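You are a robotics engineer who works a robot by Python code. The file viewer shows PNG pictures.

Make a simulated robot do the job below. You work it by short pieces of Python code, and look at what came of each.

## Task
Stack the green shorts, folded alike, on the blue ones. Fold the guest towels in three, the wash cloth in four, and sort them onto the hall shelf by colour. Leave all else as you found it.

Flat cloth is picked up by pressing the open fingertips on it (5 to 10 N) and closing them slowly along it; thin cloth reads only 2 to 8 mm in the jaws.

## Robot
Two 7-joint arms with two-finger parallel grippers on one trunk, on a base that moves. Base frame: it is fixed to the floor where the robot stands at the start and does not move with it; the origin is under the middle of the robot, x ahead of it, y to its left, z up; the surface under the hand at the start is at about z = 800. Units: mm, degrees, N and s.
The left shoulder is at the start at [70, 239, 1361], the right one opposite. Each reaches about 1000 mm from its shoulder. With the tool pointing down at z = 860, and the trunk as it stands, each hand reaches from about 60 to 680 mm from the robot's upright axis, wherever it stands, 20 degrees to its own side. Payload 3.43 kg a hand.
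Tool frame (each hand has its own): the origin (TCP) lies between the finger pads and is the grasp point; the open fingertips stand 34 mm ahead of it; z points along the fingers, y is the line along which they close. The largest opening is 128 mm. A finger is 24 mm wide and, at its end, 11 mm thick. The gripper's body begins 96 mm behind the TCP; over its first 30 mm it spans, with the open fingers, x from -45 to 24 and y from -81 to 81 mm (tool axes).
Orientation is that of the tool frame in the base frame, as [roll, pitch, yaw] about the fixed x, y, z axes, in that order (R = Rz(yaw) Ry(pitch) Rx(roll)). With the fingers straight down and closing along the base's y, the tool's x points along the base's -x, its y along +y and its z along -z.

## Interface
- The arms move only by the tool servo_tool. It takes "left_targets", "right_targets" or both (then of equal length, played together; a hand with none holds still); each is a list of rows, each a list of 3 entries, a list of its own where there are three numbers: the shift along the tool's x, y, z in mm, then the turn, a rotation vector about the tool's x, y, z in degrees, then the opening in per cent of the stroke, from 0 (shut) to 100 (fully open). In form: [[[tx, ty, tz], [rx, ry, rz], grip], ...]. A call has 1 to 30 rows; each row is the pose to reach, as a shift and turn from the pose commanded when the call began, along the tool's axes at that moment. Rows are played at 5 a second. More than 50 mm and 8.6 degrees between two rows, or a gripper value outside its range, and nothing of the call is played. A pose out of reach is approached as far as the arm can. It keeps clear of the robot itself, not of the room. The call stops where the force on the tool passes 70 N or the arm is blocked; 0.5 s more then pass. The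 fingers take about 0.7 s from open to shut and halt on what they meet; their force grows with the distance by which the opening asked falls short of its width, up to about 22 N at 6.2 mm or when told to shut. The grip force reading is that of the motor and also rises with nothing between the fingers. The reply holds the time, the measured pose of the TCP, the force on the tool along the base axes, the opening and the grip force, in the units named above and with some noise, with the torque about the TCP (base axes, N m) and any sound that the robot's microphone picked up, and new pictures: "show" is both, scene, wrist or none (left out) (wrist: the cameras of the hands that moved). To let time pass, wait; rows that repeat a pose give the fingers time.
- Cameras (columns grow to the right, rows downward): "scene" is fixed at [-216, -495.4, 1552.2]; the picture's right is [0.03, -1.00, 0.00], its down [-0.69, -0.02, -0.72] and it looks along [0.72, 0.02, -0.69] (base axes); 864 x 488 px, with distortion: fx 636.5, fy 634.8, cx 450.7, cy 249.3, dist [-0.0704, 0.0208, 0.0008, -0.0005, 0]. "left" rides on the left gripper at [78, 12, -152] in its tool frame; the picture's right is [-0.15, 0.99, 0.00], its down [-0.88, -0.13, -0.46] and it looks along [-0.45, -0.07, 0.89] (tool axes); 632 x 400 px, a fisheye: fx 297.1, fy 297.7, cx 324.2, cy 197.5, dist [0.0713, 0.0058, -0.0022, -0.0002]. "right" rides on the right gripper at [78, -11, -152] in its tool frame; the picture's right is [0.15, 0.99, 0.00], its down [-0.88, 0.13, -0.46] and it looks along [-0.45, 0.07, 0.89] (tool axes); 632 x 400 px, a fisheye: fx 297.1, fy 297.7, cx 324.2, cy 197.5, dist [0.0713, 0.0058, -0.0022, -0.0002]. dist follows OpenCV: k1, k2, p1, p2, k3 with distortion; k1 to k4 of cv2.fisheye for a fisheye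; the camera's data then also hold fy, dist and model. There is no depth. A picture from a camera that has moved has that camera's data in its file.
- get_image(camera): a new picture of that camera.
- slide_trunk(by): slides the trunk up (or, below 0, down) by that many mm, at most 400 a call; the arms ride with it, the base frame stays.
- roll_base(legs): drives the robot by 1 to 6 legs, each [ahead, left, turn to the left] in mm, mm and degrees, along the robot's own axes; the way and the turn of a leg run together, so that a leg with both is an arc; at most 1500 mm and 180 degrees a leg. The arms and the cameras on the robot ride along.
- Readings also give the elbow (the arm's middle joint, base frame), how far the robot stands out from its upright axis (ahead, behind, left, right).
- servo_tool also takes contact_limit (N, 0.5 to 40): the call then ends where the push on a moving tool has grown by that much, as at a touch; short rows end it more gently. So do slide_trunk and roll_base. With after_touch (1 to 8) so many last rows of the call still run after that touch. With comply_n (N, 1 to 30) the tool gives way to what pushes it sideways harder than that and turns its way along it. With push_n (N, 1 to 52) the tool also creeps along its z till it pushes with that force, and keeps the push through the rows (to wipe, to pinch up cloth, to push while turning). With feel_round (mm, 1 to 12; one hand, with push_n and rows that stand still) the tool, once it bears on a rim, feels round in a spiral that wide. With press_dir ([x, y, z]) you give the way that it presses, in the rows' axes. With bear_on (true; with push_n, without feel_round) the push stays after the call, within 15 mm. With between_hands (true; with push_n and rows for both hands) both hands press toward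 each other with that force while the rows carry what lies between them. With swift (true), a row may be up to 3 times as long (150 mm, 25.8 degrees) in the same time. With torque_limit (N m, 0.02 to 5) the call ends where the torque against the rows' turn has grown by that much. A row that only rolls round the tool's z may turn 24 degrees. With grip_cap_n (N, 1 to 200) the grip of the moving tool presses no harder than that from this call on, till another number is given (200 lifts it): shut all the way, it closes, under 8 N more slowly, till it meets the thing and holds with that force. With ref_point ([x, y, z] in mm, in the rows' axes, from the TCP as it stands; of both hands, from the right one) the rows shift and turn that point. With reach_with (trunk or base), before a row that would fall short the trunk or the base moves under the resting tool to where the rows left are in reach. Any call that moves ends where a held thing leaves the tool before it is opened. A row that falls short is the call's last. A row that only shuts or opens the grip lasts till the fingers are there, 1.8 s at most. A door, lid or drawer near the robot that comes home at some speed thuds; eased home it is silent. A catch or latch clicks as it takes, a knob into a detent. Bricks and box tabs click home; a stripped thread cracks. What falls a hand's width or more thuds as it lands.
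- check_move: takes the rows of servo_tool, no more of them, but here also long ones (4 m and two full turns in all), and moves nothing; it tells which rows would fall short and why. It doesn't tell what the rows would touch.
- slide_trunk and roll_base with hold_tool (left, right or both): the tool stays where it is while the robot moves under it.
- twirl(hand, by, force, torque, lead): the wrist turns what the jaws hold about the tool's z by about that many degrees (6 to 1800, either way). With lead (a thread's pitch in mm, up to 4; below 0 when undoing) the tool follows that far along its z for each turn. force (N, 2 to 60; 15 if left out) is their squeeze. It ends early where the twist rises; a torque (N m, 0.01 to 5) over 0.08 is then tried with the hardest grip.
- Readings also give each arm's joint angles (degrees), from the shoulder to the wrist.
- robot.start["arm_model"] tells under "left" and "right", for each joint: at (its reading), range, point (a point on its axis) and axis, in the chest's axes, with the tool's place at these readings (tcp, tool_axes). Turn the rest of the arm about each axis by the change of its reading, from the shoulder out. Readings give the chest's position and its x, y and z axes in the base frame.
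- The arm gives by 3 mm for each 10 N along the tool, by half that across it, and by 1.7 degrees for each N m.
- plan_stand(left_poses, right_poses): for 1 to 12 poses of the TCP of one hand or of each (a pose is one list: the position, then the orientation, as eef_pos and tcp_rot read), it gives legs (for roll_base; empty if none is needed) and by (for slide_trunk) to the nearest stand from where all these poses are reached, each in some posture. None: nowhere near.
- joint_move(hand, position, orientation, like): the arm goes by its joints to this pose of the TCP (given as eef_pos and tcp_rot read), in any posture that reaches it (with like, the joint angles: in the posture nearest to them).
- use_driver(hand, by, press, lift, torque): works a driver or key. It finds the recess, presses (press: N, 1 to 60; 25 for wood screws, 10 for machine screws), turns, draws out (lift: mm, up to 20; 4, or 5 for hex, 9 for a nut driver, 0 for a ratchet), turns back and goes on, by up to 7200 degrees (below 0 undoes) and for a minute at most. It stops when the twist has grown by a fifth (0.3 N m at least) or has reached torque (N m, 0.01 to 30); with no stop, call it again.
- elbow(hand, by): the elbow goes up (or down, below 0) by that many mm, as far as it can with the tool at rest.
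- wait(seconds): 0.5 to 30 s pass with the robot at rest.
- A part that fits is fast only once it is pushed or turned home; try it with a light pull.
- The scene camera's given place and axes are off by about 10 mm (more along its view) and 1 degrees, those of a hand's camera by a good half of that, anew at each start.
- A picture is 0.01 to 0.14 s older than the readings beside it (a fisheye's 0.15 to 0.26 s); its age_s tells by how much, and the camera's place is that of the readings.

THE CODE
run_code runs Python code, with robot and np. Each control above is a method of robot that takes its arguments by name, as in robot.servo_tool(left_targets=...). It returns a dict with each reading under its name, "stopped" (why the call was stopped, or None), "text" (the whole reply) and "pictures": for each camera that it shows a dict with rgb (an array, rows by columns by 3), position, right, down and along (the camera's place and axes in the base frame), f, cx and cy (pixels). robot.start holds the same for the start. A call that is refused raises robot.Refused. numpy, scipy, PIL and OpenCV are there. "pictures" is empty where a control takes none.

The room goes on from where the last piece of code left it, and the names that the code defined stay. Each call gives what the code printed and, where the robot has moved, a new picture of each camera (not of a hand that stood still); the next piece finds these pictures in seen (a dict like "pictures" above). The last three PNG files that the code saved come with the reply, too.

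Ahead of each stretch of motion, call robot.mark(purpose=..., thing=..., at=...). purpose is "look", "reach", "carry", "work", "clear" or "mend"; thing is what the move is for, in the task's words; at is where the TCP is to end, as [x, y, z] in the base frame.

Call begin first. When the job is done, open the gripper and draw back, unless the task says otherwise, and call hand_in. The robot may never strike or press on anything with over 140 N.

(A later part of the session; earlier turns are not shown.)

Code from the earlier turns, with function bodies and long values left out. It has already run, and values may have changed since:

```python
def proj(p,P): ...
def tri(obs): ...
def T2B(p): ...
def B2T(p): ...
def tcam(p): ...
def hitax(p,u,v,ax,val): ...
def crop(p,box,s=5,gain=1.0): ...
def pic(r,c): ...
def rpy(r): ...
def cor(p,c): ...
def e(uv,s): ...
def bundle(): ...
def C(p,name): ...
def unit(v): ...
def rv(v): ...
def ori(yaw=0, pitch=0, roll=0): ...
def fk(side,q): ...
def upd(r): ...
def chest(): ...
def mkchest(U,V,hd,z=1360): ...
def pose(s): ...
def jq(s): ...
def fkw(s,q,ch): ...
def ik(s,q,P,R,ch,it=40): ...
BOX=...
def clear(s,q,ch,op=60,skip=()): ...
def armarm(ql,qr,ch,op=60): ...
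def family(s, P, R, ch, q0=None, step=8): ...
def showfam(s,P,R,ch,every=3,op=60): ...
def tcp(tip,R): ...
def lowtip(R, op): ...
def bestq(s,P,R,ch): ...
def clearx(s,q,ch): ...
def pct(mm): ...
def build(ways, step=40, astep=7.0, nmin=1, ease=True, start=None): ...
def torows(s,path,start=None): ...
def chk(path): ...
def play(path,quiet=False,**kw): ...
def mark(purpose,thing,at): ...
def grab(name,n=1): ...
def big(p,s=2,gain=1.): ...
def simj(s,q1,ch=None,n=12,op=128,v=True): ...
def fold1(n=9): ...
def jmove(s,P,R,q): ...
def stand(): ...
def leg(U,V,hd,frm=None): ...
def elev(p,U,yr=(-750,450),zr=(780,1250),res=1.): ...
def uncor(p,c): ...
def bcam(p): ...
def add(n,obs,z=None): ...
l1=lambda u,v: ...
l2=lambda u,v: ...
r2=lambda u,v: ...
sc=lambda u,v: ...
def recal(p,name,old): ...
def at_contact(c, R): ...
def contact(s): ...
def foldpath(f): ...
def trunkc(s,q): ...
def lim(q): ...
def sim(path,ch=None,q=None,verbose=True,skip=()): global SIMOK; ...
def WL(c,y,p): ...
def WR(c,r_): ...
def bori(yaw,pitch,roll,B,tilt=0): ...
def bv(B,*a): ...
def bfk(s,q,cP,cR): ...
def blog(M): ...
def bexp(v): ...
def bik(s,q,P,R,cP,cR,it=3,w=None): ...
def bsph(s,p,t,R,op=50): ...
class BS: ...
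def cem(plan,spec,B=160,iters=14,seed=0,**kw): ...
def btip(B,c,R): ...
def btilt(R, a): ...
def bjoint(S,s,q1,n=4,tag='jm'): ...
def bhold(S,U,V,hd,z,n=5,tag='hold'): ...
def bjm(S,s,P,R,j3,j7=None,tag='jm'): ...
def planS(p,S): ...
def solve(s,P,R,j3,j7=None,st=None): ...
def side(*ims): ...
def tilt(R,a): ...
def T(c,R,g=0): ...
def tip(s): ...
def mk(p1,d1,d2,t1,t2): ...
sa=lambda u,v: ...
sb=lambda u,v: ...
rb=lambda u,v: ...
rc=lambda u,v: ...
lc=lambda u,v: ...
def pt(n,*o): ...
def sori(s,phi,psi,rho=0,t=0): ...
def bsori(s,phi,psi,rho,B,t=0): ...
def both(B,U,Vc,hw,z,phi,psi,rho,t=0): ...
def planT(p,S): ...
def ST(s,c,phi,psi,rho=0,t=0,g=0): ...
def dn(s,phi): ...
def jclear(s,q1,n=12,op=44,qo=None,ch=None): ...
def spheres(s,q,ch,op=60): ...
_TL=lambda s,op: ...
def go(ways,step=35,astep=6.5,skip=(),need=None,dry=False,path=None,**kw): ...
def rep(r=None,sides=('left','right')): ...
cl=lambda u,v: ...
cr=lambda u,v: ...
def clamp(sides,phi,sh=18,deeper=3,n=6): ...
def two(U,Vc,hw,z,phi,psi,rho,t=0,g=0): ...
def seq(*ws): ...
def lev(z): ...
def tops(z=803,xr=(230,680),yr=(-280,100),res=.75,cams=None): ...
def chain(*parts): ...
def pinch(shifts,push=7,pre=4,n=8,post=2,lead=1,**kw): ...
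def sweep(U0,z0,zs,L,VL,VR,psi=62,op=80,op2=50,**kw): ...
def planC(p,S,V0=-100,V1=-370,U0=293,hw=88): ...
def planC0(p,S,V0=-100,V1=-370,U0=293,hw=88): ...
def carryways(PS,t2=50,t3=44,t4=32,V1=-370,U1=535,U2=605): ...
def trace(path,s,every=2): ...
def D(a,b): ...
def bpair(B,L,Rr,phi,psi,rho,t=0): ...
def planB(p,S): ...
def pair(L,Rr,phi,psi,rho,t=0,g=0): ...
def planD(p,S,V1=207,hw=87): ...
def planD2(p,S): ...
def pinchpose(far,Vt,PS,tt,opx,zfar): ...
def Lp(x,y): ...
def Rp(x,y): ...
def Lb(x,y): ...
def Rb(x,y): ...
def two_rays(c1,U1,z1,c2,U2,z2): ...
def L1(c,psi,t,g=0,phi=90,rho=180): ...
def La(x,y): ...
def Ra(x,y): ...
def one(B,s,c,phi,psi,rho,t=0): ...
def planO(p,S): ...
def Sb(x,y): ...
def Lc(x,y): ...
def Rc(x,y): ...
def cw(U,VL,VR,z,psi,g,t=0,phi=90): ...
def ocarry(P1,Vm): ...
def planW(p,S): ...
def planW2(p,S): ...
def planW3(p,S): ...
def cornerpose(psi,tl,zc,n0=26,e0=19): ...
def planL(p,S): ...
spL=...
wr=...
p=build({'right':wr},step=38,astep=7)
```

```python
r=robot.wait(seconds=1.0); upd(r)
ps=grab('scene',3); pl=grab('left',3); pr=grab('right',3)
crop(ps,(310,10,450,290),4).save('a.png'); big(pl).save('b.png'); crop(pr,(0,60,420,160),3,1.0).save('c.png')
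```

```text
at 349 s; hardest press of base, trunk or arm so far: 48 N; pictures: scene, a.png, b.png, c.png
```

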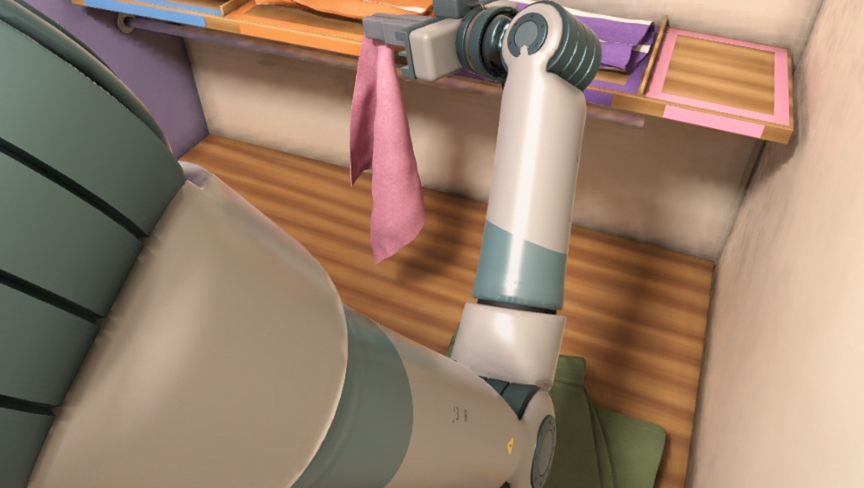

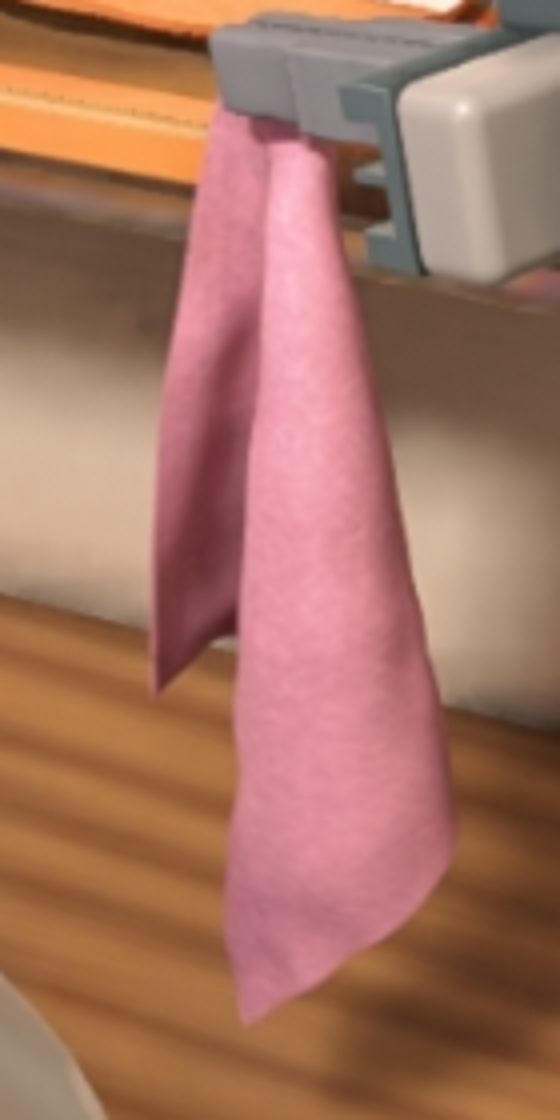

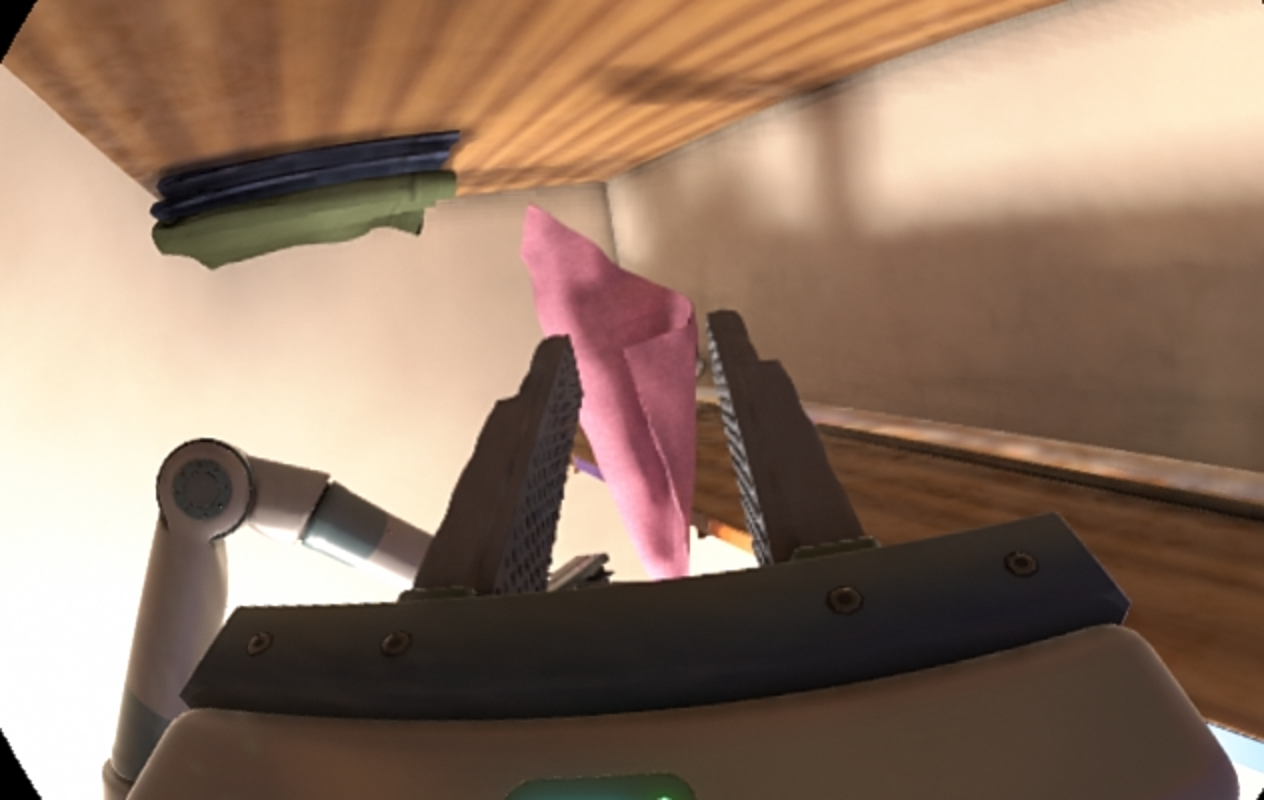

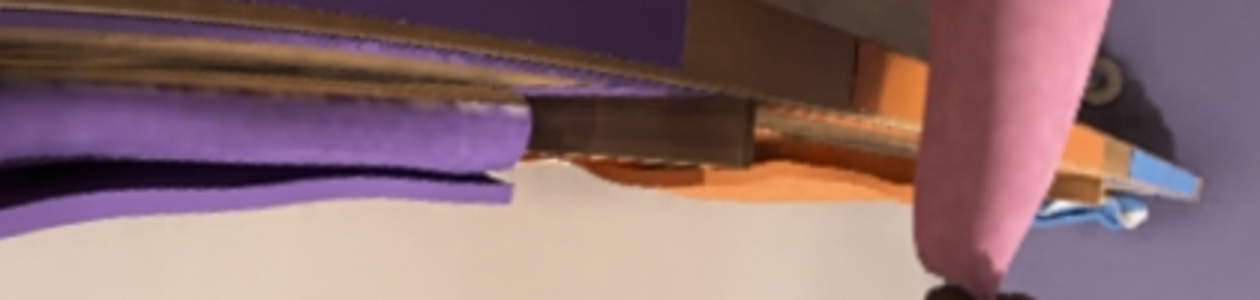

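```python
r=robot.wait(seconds=3.0); upd(r)
ps=grab('scene',1); pl=grab('left',1); ps2=grab('scene',1)
print(np.abs(ps['rgb'][100:280,330:440].astype(int)-ps2['rgb'][100:280,330:440]).mean())
side(crop(ps,(325,110,435,280),6,1.05),crop(pl,(245,90,365,260),6,1.15)).save('a.png')
```

```text
1.3804040404040403
at 353 s; hardest press of base, trunk or arm so far: 48 N; pictures: scene, a.png
```

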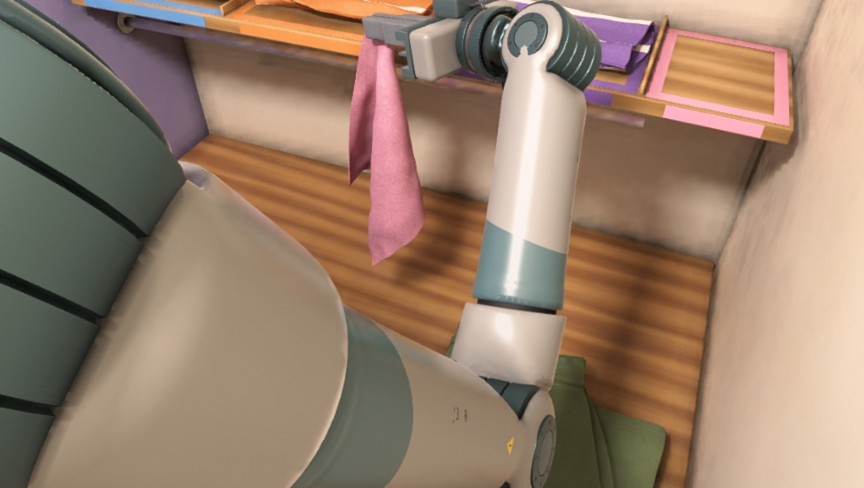

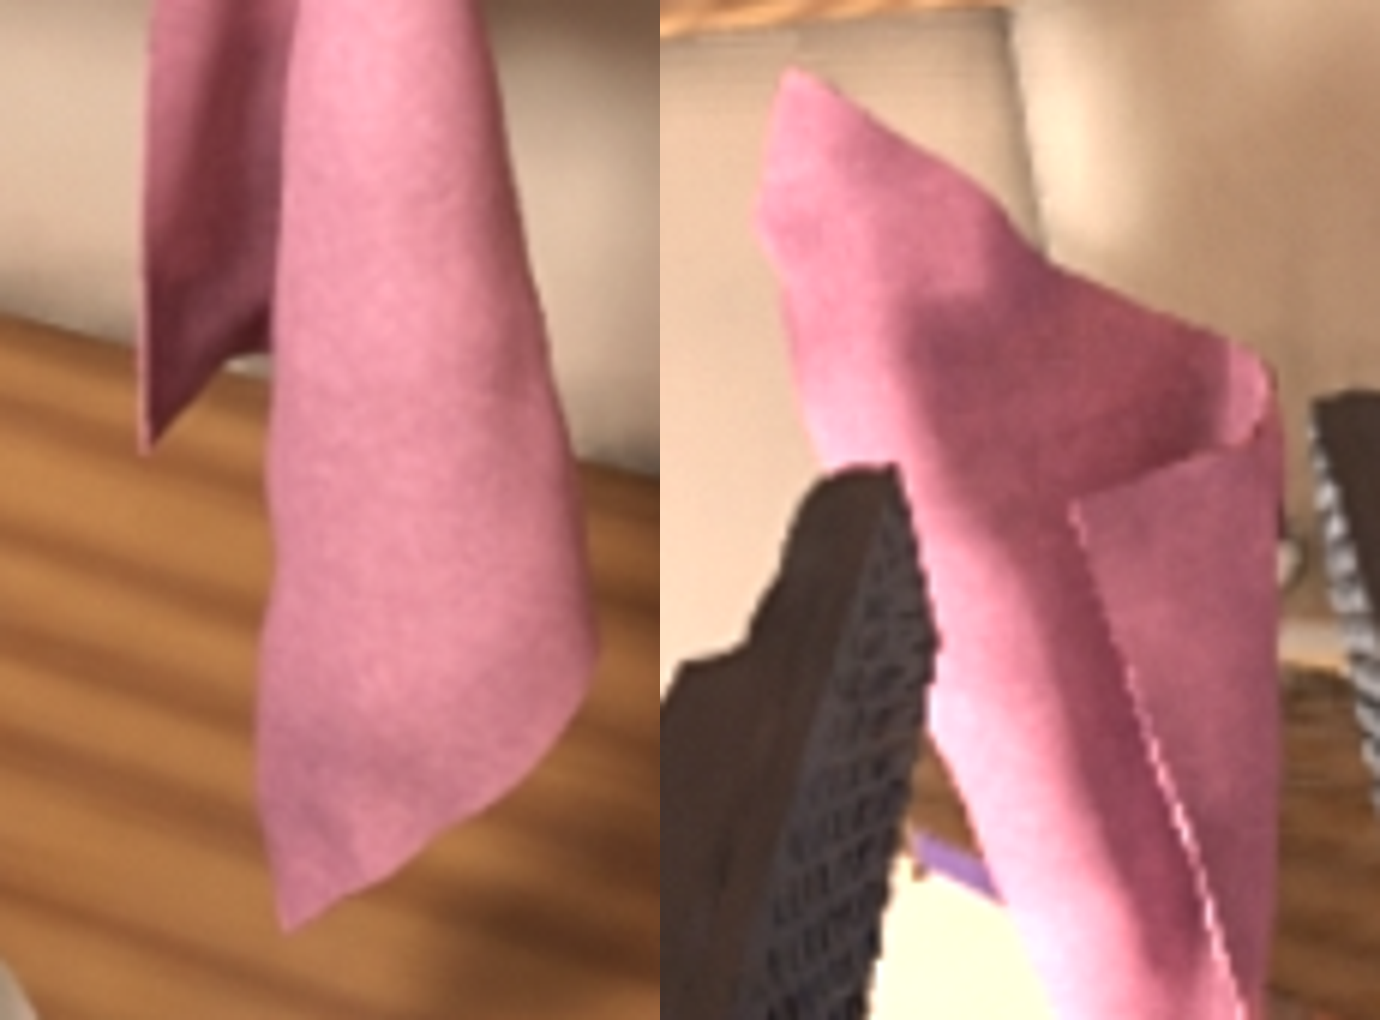

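```python
def Sd(x,y): return (ps,)+tuple(e((x,y),6)+[325,110])
def Ld(x,y): return (pl,)+tuple(e((x-660,y),6)+[245,90])
Cc=pt('C',Sd(146,455),Ld(1072,505)); Dd=pt('D',Sd(288,935),Ld(790,68))
print('grip',tip('right').round(), np.linalg.norm(Cc-tip('right')).round(), np.linalg.norm(Dd-tip('right')).round())
# epipolar matches along the flap's lower edge
Ledge=np.array([(1072,505),(1120,490),(1170,470),(1220,448),(1245,435),(1268,400),(1262,360),(1225,340),(1150,305),(1050,258)],float)
from scipy.interpolate import interp1d
tt_=np.linspace(0,len(Ledge)-1,200); LL=interp1d(np.arange(len(Ledge)),Ledge,axis=0)(tt_)
for xy in((170,425),(200,390),(225,362),(250,354),(268,350)):
    res=[(np.abs(tri([Sd(*xy),Ld(*l)])[1]).max(),i) for i,l in enumerate(LL)]
    res.sort(); out=[]
    for er,i in res[:40]:
        if all(abs(i-j)>15 for j,_ in out): out.append((i,er))
    print(xy,[(LL[i].round().tolist(),er,tri([Sd(*xy),Ld(*LL[i])])[0].round().tolist()) for i,er in out[:3]])
for y in(300,150,0): print(hitax(*Sd(146,y),1,Cc[1]).round())
```

```text
C [ 568. -158. 1009.] 0.1
D [ 535. -202.  899.] 0.1
grip [ 598. -194. 1238.] 234.0 345.0
(170, 425) [([1131.0, 486.0], np.float64(0.0), [583.0, -157.0, 1007.0]), ([1260.0, 359.0], np.float64(0.0), [611.0, -140.0, 983.0])]
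(200, 390) [([1206.0, 454.0], np.float64(0.0), [602.0, -154.0, 1003.0]), ([1267.0, 396.0], np.float64(0.0), [616.0, -146.0, 992.0])]
(225, 362) [([1244.0, 435.0], np.float64(0.8), [615.0, -155.0, 1002.0]), ([1225.0, 445.0], np.float64(1.3), [611.0, -157.0, 1004.0]), ([1261.0, 410.0], np.float64(1.3), [619.0, -152.0, 997.0])]
(250, 354) [([1243.0, 436.0], np.float64(1.1), [618.0, -160.0, 1003.0]), ([1224.0, 446.0], np.float64(1.6), [614.0, -162.0, 1005.0]), ([1260.0, 412.0], np.float64(1.6), [623.0, -158.0, 998.0])]
(268, 350) [([1244.0, 435.0], np.float64(1.1), [621.0, -164.0, 1003.0]), ([1226.0, 445.0], np.float64(1.6), [617.0, -166.0, 1005.0]), ([1261.0, 410.0], np.float64(1.7), [625.0, -161.0, 999.0])]
[ 576. -158. 1048.]
[ 584. -158. 1083.]
[ 591. -158. 1117.]
at 353 s; hardest press of base, trunk or arm so far: 48 N; pictures: none, as the robot has not moved
```

```python
g38=pct(38)
def lg_(fl,sl):
    return [ST('left',[490,-80,1012],(fl+58)/2,(sl+15)/2,0,0,g38),ST('left',[535,-156,1013],fl,sl,0,0,g38),ST('left',[597,-157,1011],fl,sl,0,0,g38)]
for fl,sl in((15,20),(22,20),(28,15),(22,30)):
    p=build({'left':lg_(fl,sl)},step=30); print(fl,sl); sim(p)
```

```text
15 20
 sim left 11 rows err 0 clear (84, 'lwall', 'wrist', 0) trunk -135 lim 0 q [ -2. -23.  -9. 103.  -3. -35. -21.] elb [  18.  -62. 1060.]
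 arms (152, 'body', 'finger', 10)
22 20
 sim left 10 rows err 0 clear (85, 'lwall', 'wrist', 0) trunk -130 lim 0 q [ -1. -23.  -4. 103.  12. -40. -37.] elb [  27.  -59. 1059.]
 arms (156, 'body', 'finger', 9)
28 15
 sim left 10 rows err 0 clear (83, 'lwall', 'wrist', 0) trunk -106 lim 2 q [ -1. -20.  -1. 101.  30. -40. -52.] elb [  30.  -40. 1052.]
 arms (175, 'body', 'finger', 9)
22 30
 sim left 11 rows err 0 clear (83, 'lwall', 'wrist', 0) trunk -91 lim 4 q [  3. -19. -10. 106.  -0. -54. -21.] elb [  57.  -34. 1053.]
 arms (126, 'body', 'finger', 10)
at 353 s; hardest press of base, trunk or arm so far: 48 N; pictures: none, as the robot has not moved
```

```python
g40=pct(40)
def lg_(fl,sl,f0=55,s0=25):
    d=np.array([np.cos(np.radians(fl)),-np.sin(np.radians(fl)),0]); n=np.array([-d[1],d[0],0])
    cen=Cc+[33,0,1]-17*n
    return [ST('left',cen-d*95+[0,0,6],f0,s0,0,0,g40),ST('left',cen-d*40+[0,0,3],fl,sl,0,0,g40),ST('left',cen,fl,sl,0,0,g40)]
for a_ in((36,25,50,30),(42,25,55,30),(42,32,55,38),(48,25,55,30)):
    w=lg_(*a_); p=build({'left':w},step=30); print(a_,(w[-1][0]+34*w[-1][1][:,2]).round()); sim(p)
```

```text
(36, 25, 50, 30) [ 591. -172. 1010.]
 sim left 10 rows err 0 clear (84, 'lwall', 'wrist', 0) trunk -38 lim 7 q [  4. -16.  -5. 103.  22. -55. -41.] elb [  64.  -13. 1047.]
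 arms (144, 'body', 'finger', 9)
(42, 25, 55, 30) [ 590. -171. 1010.]
 sim left 10 rows err 0 clear (81, 'lwall', 'wrist', 0) trunk -1 lim 11 q [  6. -12.  -6. 102.  30. -58. -44.] elb [  81.   17. 1041.]
 arms (148, 'body', 'finger', 9)
(42, 32, 55, 38) [ 590. -171. 1010.]
 sim left 10 rows err 0 clear (82, 'lwall', 'wrist', 0) trunk 23 lim 13 q [  9. -10. -10. 103.  23. -65. -35.] elb [ 103.   29. 1044.]
 arms (126, 'body', 'finger', 9)
(48, 25, 55, 30) [ 589. -170. 1010.]
 sim left 9 rows err 0 clear (81, 'lwall', 'wrist', 0) trunk 33 lim 15 q [  9.  -8.  -6. 100.  37. -61. -47.] elb [  99.   44. 1040.]
 arms (152, 'body', 'finger', 8)
at 353 s; hardest press of base, trunk or arm so far: 48 N; pictures: none, as the robot has not moved
```

```python
FL,SL=48,28
wC=lg_(FL,SL,56,31)
mark('reach','wash cloth',wC[-1][0])
r=go({'left':wC[:2]},step=30,need=dict(lim=13,trunk=30))
ps=grab('scene',1); pl=grab('left',1)
side(crop(ps,(290,110,435,280),5,1.05),crop(pl,(235,70,385,260),5,1.15)).save('a.png')
print(proj(pl,Cc),proj(ps,Cc))
```

```text
sim left 8 rows err 0 clear (80, 'lwall', 'wrist', 0) trunk 39 lim 18 q [  7.  -5.  -6. 107.  36. -67. -43.] elb [  82.   65. 1034.]
 arms (173, 'body', 'finger', 7)
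left tcp [ 540.  -119.9 1028.5] tip [ 560.  -142.2 1012.6] F [-0.1 -0.1  0.1] op 40.4 gf 0.1 q [  6.  -6.  -5. 108.  36. -67. -45.] elb [  80.   57. 1034.] (113, 'shelf', 'body')
[313.9535476  173.58646154] [348.93903621 185.55345687]
at 355 s; hardest press of base, trunk or arm so far: 48 N; pictures: scene, left, a.png
```

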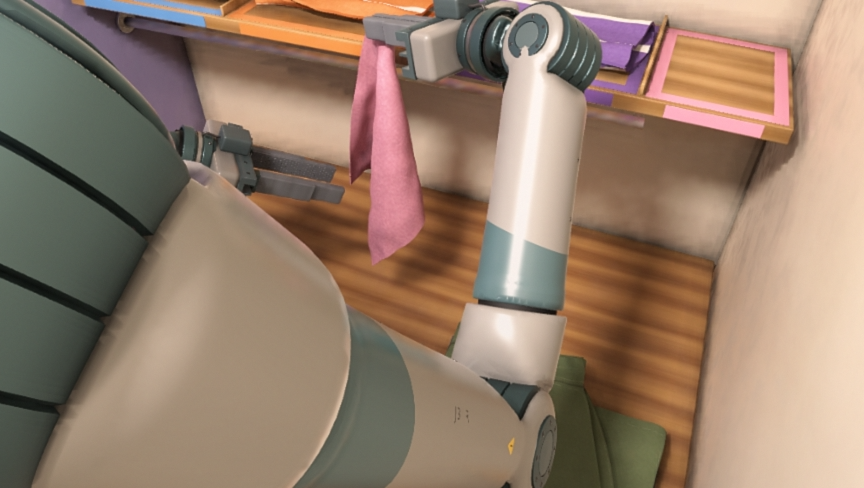

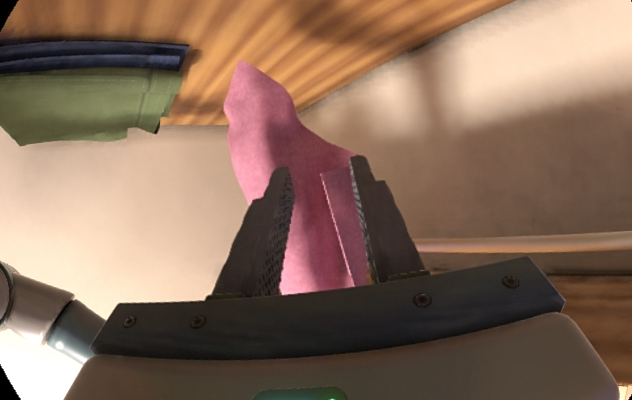

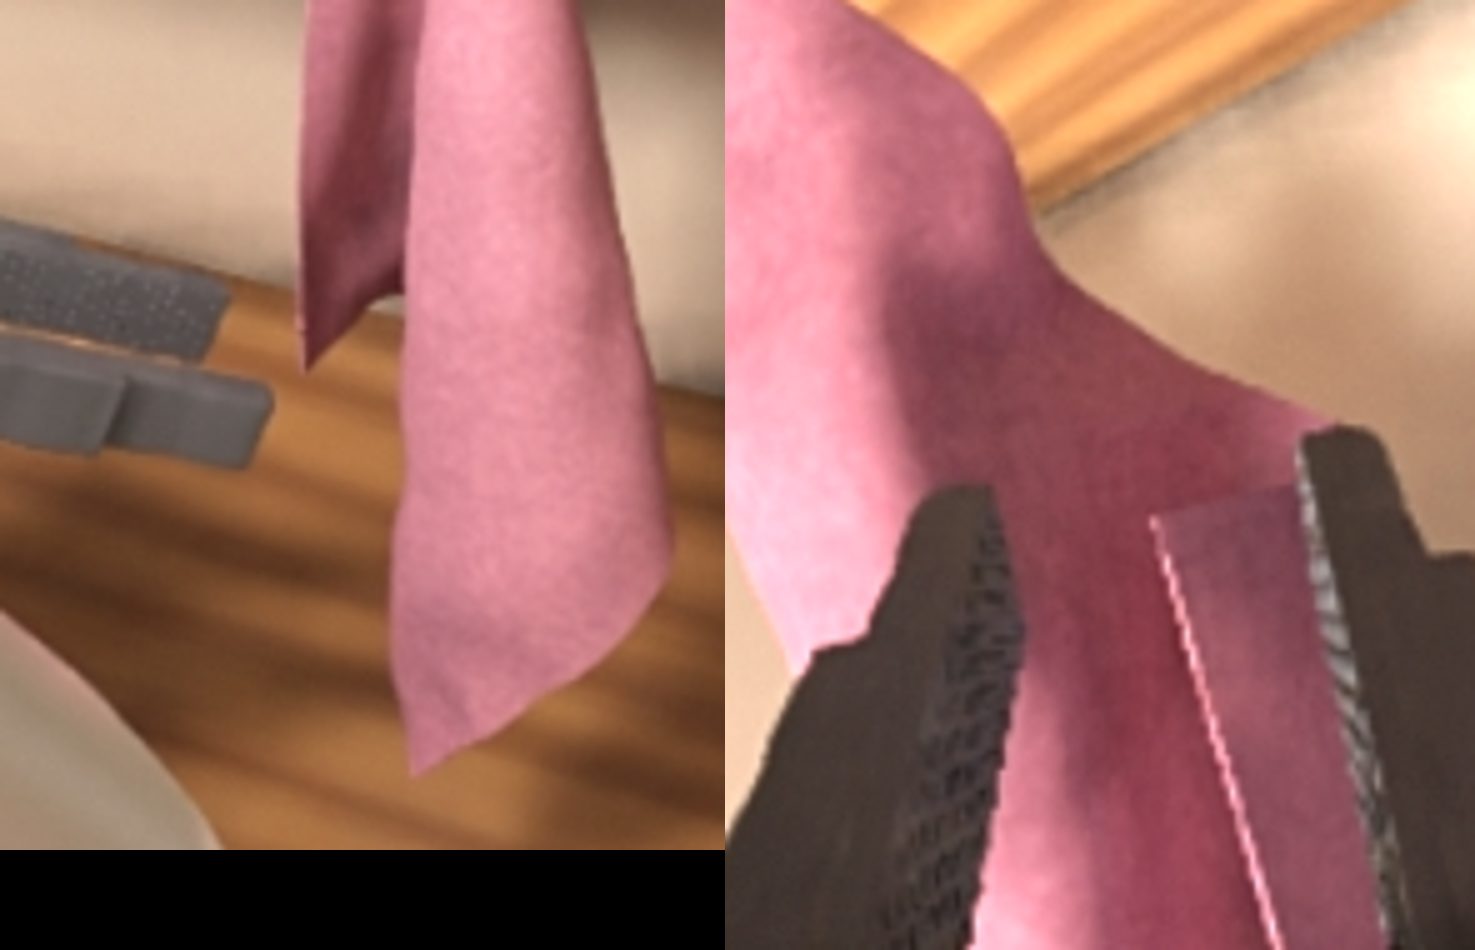

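```python
Cc=pt('C',(ps,)+tuple(e((306,375),5)+[290,110]),(pl,)+tuple(e((1152-725,517),5)+[235,70]))
wC=lg_(FL,SL,56,31)
r=go({'left':wC[2:]},step=13,need=dict(lim=13,trunk=30))
r=clamp(['left'],FL,sh=-13,deeper=2)
ps=grab('scene',1); pl=grab('left',1)
side(crop(ps,(290,110,435,280),5,1.05),crop(pl,(235,70,385,260),5,1.15)).save('a.png')
print(np.linalg.norm(tip('left')-tip('right')))
```

```text
C [ 573. -158. 1008.] 0.8
 sim left 5 rows err 0 clear (86, 'shelf', 'body', 4) trunk 32 lim 14 q [ 10.  -9.  -6. 100.  34. -65. -45.] elb [ 110.   38. 1043.]
 arms (140, 'body', 'finger', 4)
left tcp [ 574.2 -146.8 1025.7] tip [ 594.3 -169.1 1009.8] F [-0.2  0.5  0. ] op 40.4 gf 0.1 q [ 10.  -7.  -8. 101.  35. -64. -44.] elb [ 108.   46. 1042.] (86, 'shelf', 'body')
left tcp [ 586.6 -138.5 1026.2] tip [ 606.6 -160.9 1010.2] F [0.4 0.1 0.1] op 2.0 gf 21.5 q [ 12.  -7.  -7.  99.  36. -64. -44.] elb [ 119.   53. 1044.] (77, 'shelf', 'body')
229.33023360795127
at 359 s; hardest press of base, trunk or arm so far: 48 N; pictures: scene, left, a.png
```

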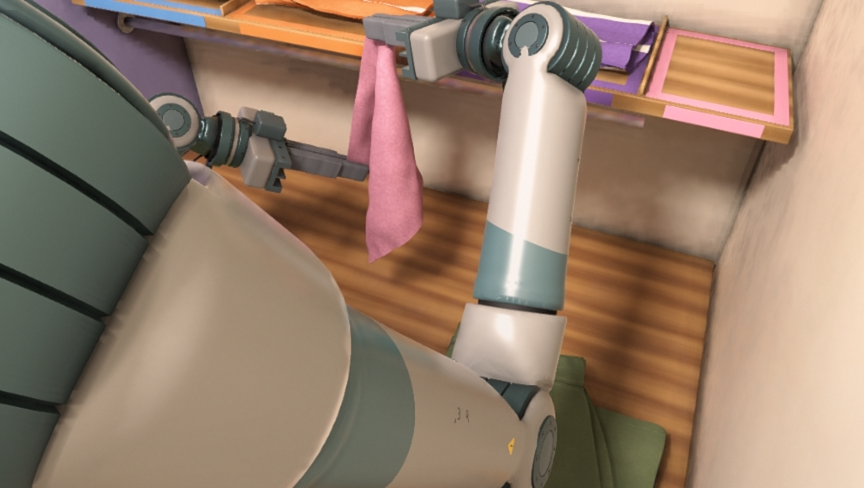

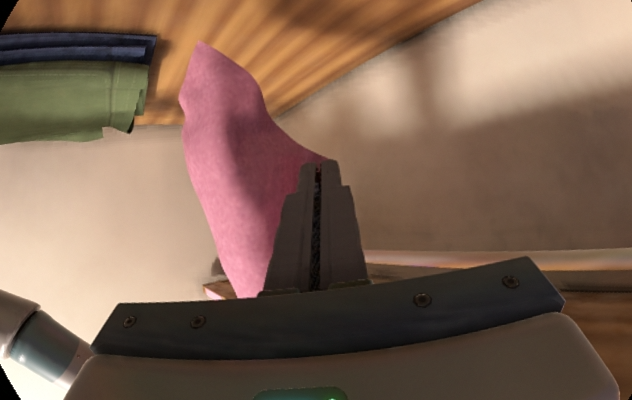

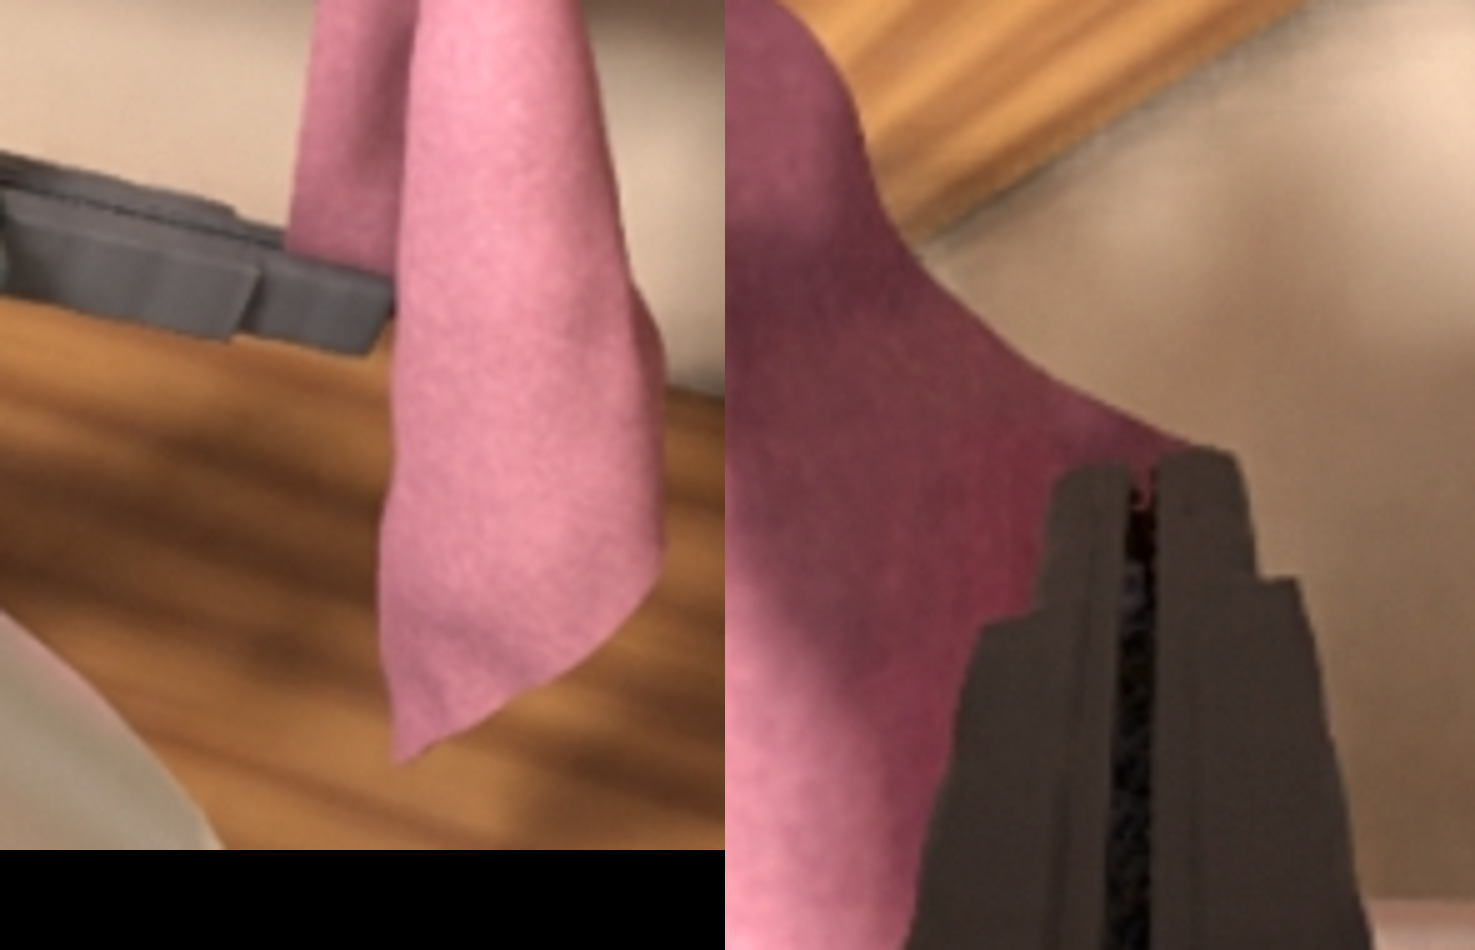

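```python
def spreadpose(mid,th,dist,phi,psi):
    u=np.array([0,np.sin(np.radians(th)),-np.cos(np.radians(th))])*dist/2
    return pair(np.array(mid)+u,np.array(mid)-u,phi,psi,0)
ws=[spreadpose((590,-162,1118),33,220,D(54,66),D(30,17)),spreadpose((565,-142,1108),62,208,D(60,70),D(32,24)),spreadpose((530,-125,1098),90,200,D(68,73),D(33,30))]
p=build(seq(*ws),step=26,astep=6); sim(p)
if SIMOK['clear']>=25 and SIMOK['lim']>=13:
    mark('work','wash cloth',ws[-1]['left'][0])
    r=go(None,path=p)
    ps=grab('scene',1); pl=grab('left',1); pr=grab('right',1)
    elev(ps,530,(-320,60),(780,1160),.5).save('a.png')
```

```text
sim left 9 rows err 0 clear (58, 'shelf', 'body', 4) trunk 66 lim 18 q [ 18.  13.  -0. 111.  63. -91. -45.] elb [ 160.  204. 1065.]
 sim right 9 rows err 0 clear (40, 'shelf', 'finger', 2) trunk 146 lim 33 q [ 19.  21.  -8. 107.  74. -82. -47.] elb [ 166. -517. 1084.]
 arms (156, 'body', 'finger', 0)
 sim left 9 rows err 0 clear (58, 'shelf', 'body', 4) trunk 66 lim 18 q [ 18.  13.  -0. 111.  63. -91. -45.] elb [ 160.  204. 1065.]
 sim right 9 rows err 0 clear (40, 'shelf', 'finger', 2) trunk 146 lim 33 q [ 19.  21.  -8. 107.  74. -82. -47.] elb [ 166. -517. 1084.]
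 arms (156, 'body', 'finger', 0)
left tcp [ 518.3   -1.2 1113.3] tip [ 529.   -27.5 1094.7] F [-0.1 -8.1 -1.3] op 2.0 gf 22.0 q [ 17.  13.  -0. 112.  63. -91. -44.] elb [ 155.  202. 1064.] (63, 'casing', 'elbow')
right tcp [ 520.4 -249.  1114.5] tip [ 529.1 -220.6 1097.8] F [-0.3  8.5  1.9] op 2.5 gf 21.9 q [ 19.  21.  -9. 108.  74. -81. -46.] elb [ 164. -517. 1083.] (67, 'shelf', 'body')
at 361 s; hardest press of base, trunk or arm so far: 48 N; pictures: scene, right, left, a.png
```

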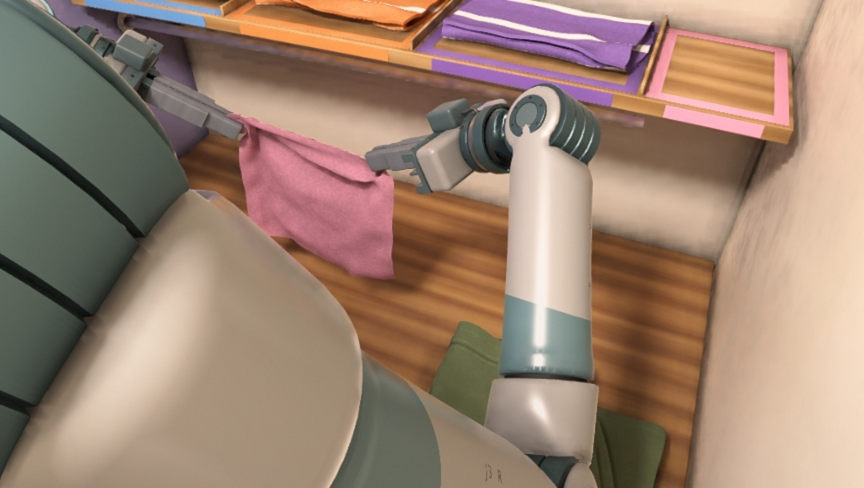

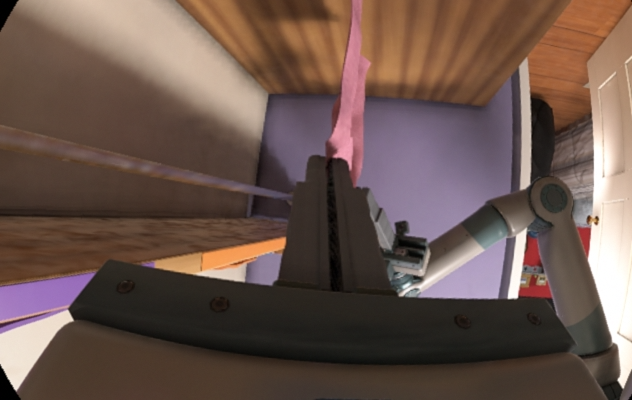

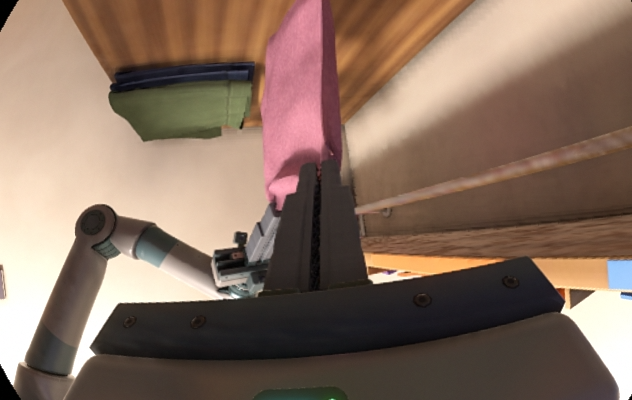

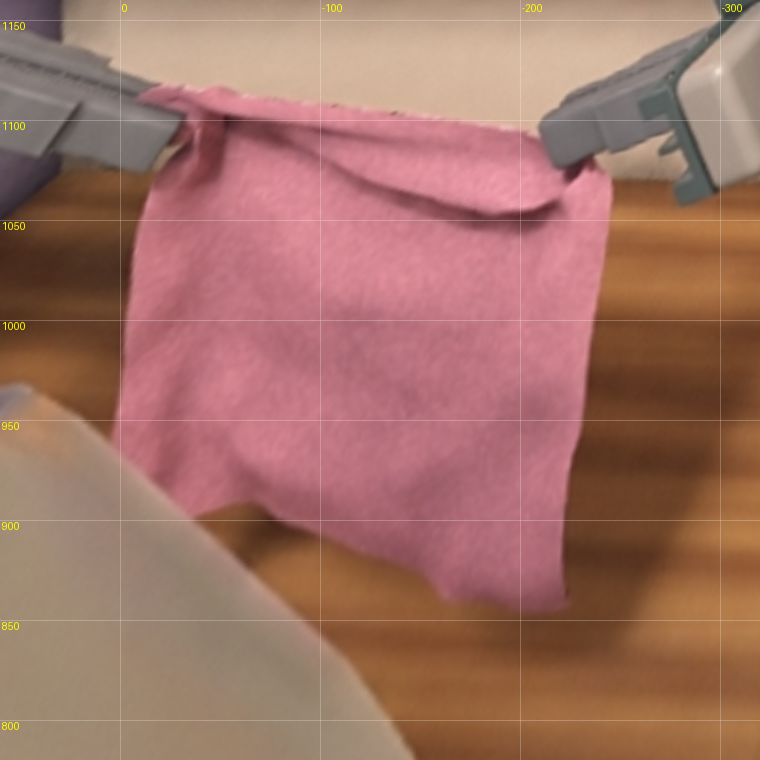

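```python
ps=grab('scene',3); pl=grab('left',2); pr=grab('right',2)
crop(ps,(215,95,415,290),6,1.05).save('a.png')
side(crop(pl,(240,0,380,230),4,1.2),crop(pr,(290,0,430,230),4,1.2)).save('b.png')
```

```text
at 364 s; hardest press of base, trunk or arm so far: 48 N; pictures: a.png, b.png
```

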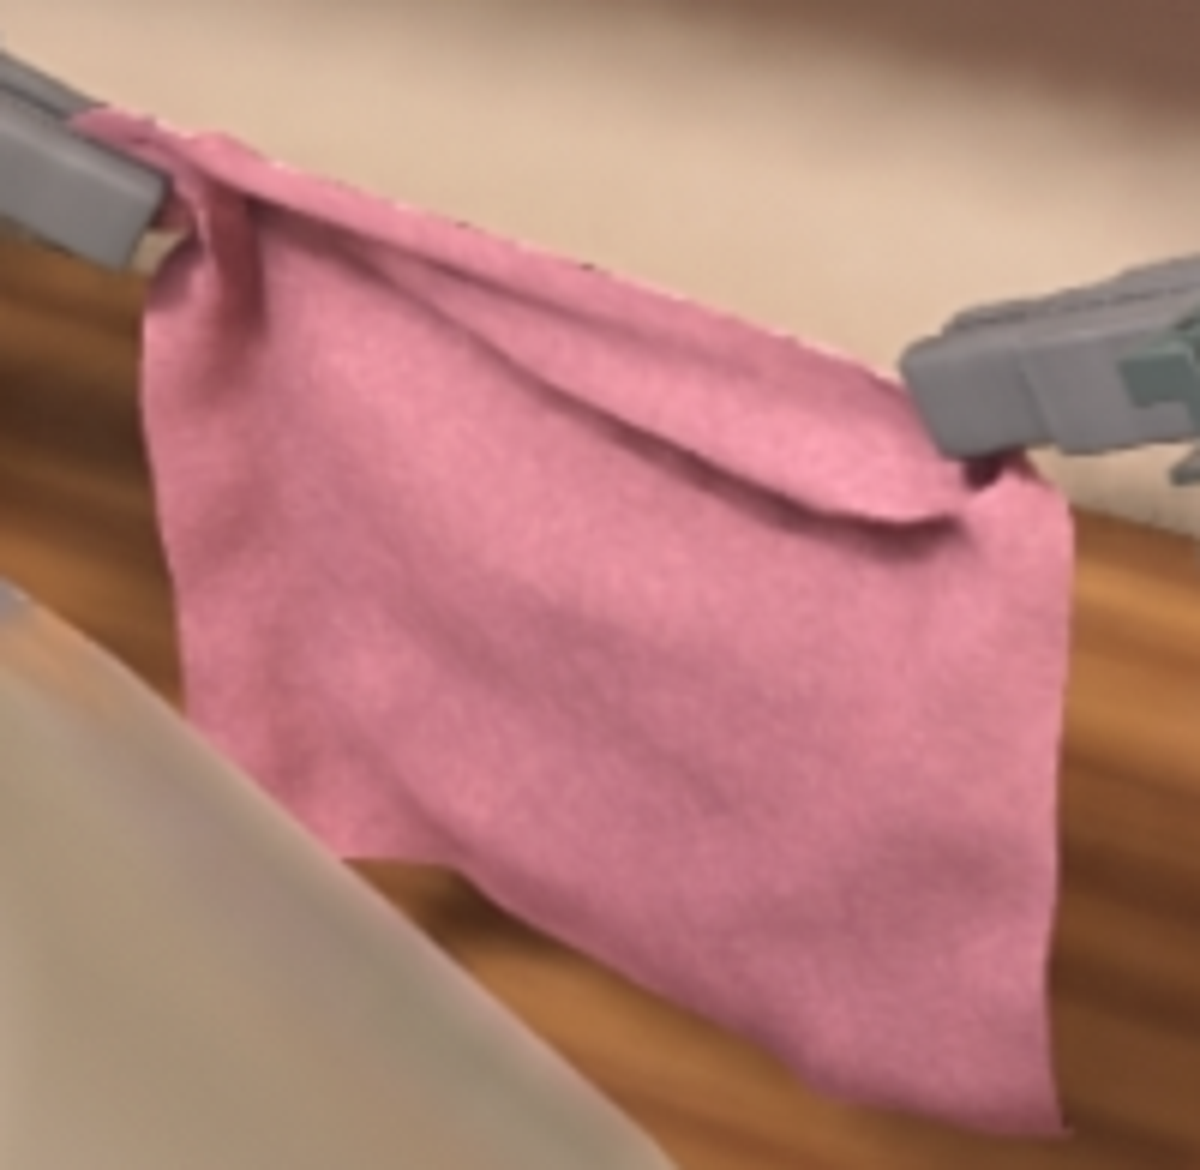

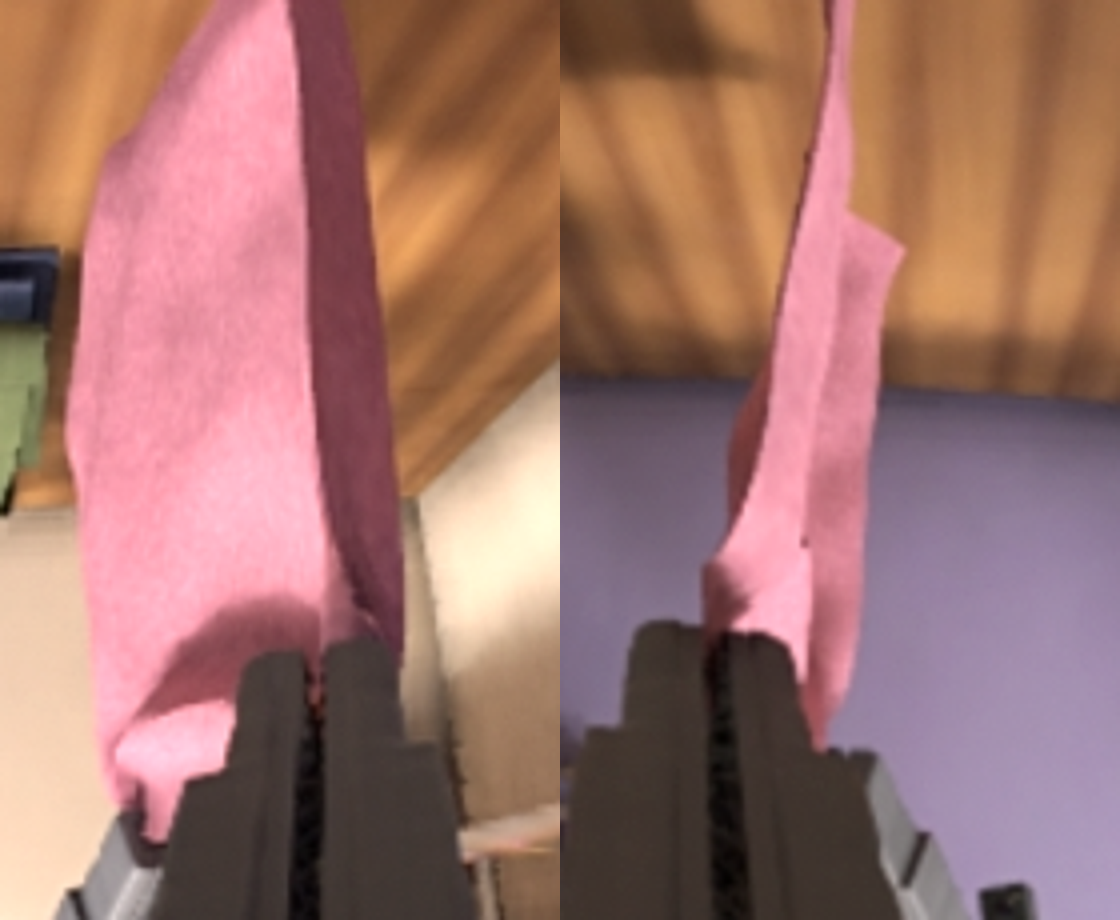

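```python
def planF(p,S):
    B=S.B; Vc=p['Vc']; hw=104
    def st(U,z,k,tl=0):
        return dict(left=one(B,'left',(U,Vc+hw,z),p['fl%d'%k],p['sl%d'%k],0,tl),right=one(B,'right',(U,Vc-hw,z),p['fr%d'%k],p['sr%d'%k],p['rr%d'%k]))
    S.go(4,'relax',**st(450,1072,1,p['tl1']))
    S.go(2,'touch',**st(385,1025,1,p['tl1']))
    S.go(3,'lay',**st(268,925,2,p['tl2']))
    S.go(3,'fold',**st(355,826,3,p['tl3']))
    c=0
    for k,w in((1,.6),(2,.3),(3,1)):
        c=c+w*(abs(p['sl%d'%k]-85)*.02+abs(p['fl%d'%k]-90)*.01+abs(p['fr%d'%k]-56)*.02+abs(p['rr%d'%k]-85)*.02+abs(p['sr%d'%k]-22)*.01+abs(p['tl%d'%k])*.02)
    S.cost+=c
spF=dict(Vc=(-130,-60))
for k in(1,2,3): spF.update({'fl%d'%k:(60,100),'sl%d'%k:(45,90),'fr%d'%k:(45,80),'sr%d'%k:(10,45),'rr%d'%k:(40,95),'tl%d'%k:(0,40)})
bp=cem(planF,spF,B=200,iters=22,seed=1)
```

```text
score 3.36 {'Vc': -127, 'fl1': 61, 'sl1': 45, 'fr1': 57, 'sr1': 23, 'rr1': 85, 'tl1': 40, 'fl2': 67, 'sl2': 46, 'fr2': 60, 'sr2': 38, 'rr2': 85, 'tl2': 20, 'fl3': 89, 'sl3': 80, 'fr3': 56, 'sr3': 45, 'rr3': 83, 'tl3': 1}
relax   l q[-13   7   0 131  48 -58 -74] e[ -56  168 1031] a118 h183 t81 l13 | r q[ -4   6   8 125  63 -80  36] e[  12 -415 1028] a188 h207 t80 l19 aa268 r14
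touch   l q[-25   8  -1 130  53 -48 -84] e[-140  176 1054] a110 h183 t83 l13 | r q[-15   5   9 126  65 -75  27] e[ -73 -407 1034] a197 h160 t69 l17 aa268 r14
lay     l q[-34  10  -1 130  50 -58 -78] e[-203  191 1085] a94 h158 t93 l14 | r q[-30   5   6 129  53 -74  21] e[-175 -403 1066] a201 h93 t67 l15 aa258 r14
fold    l q[   1    7  -22  108   16 -101  -63] e[  44  153 1027] a115 h146 t85 l13 | r q[-17   2   2 109  42 -69  19] e[ -89 -379 1035] a126 h21 t46 l24 aa207 r14
{'arm': 64, 'hand': 22, 'trunk': 46, 'lim': 13, 'arms': 208, 'reach': 15}
at 364 s; hardest press of base, trunk or arm so far: 48 N; pictures: none, as the robot has not moved
```

```python
def planF(p,S):
    B=S.B; Vc=p['Vc']; hw=104; U0=p['U0']
    def st(U,z,k,tl=0):
        return dict(left=one(B,'left',(U,Vc+hw,z),p['fl%d'%k],p['sl%d'%k],0,tl),right=one(B,'right',(U,Vc-hw,z),p['fr%d'%k],p['sr%d'%k],p['rr%d'%k]))
    S.go(4,'relax',**st(U0+60,1065,1,p['tl1']))
    S.go(2,'touch',**st(U0,1025,1,p['tl1']))
    S.go(3,'lay',**st(U0-120,925,2,p['tl2']))
    S.go(3,'fold',**st(U0-28,826,3,p['tl3']))
    c=0
    for k,w in((1,.6),(2,.3),(3,1)):
        c=c+w*(abs(p['sl%d'%k]-85)*.03+abs(p['fl%d'%k]-90)*.01+abs(p['fr%d'%k]-56)*.02+abs(p['rr%d'%k]-85)*.02+abs(p['sr%d'%k]-22)*.02+abs(p['tl%d'%k])*.01)
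    S.cost+=c
spF.update(U0=(420,530),Vc=(-120,-50))
bp=cem(planF,spF,B=200,iters=22,seed=1)
```

```text
score 1.68 {'Vc': -120, 'fl1': 65, 'sl1': 84, 'fr1': 56, 'sr1': 22, 'rr1': 85, 'tl1': 38, 'fl2': 60, 'sl2': 67, 'fr2': 59, 'sr2': 19, 'rr2': 86, 'tl2': 4, 'fl3': 88, 'sl3': 85, 'fr3': 57, 'sr3': 45, 'rr3': 85, 'tl3': 0, 'U0': 527}
relax   l q[ 22  10 -28 118   5 -94 -35] e[ 195  176 1072] a92 h68 t126 l20 | r q[ 13   5   5 103  60 -76  32] e[ 132 -404 1046] a143 h79 t96 l27 aa216 r14
touch   l q[ 13  12 -30 124   1 -92 -33] e[ 131  190 1048] a77 h139 t118 l20 | r q[  3   4   6 108  62 -74  27] e[  64 -401 1030] a170 h143 t81 l27 aa216 r14
lay     l q[  2  14 -19 122  27 -95 -31] e[  55  207 1036] a61 h205 t112 l19 | r q[-13   4   8 105  74 -69   7] e[ -59 -396 1031] a115 h48 t61 l26 aa245 r14
fold    l q[ 25  12 -35  83  27 -95 -54] e[ 209  182 1080] a88 h143 t132 l20 | r q[  2   3  -1  91  42 -69  23] e[  57 -389 1028] a114 h21 t75 l26 aa194 r14
{'arm': 60, 'hand': 21, 'trunk': 62, 'lim': 19, 'arms': 194, 'reach': 15}
at 364 s; hardest press of base, trunk or arm so far: 48 N; pictures: none, as the robot has not moved
```

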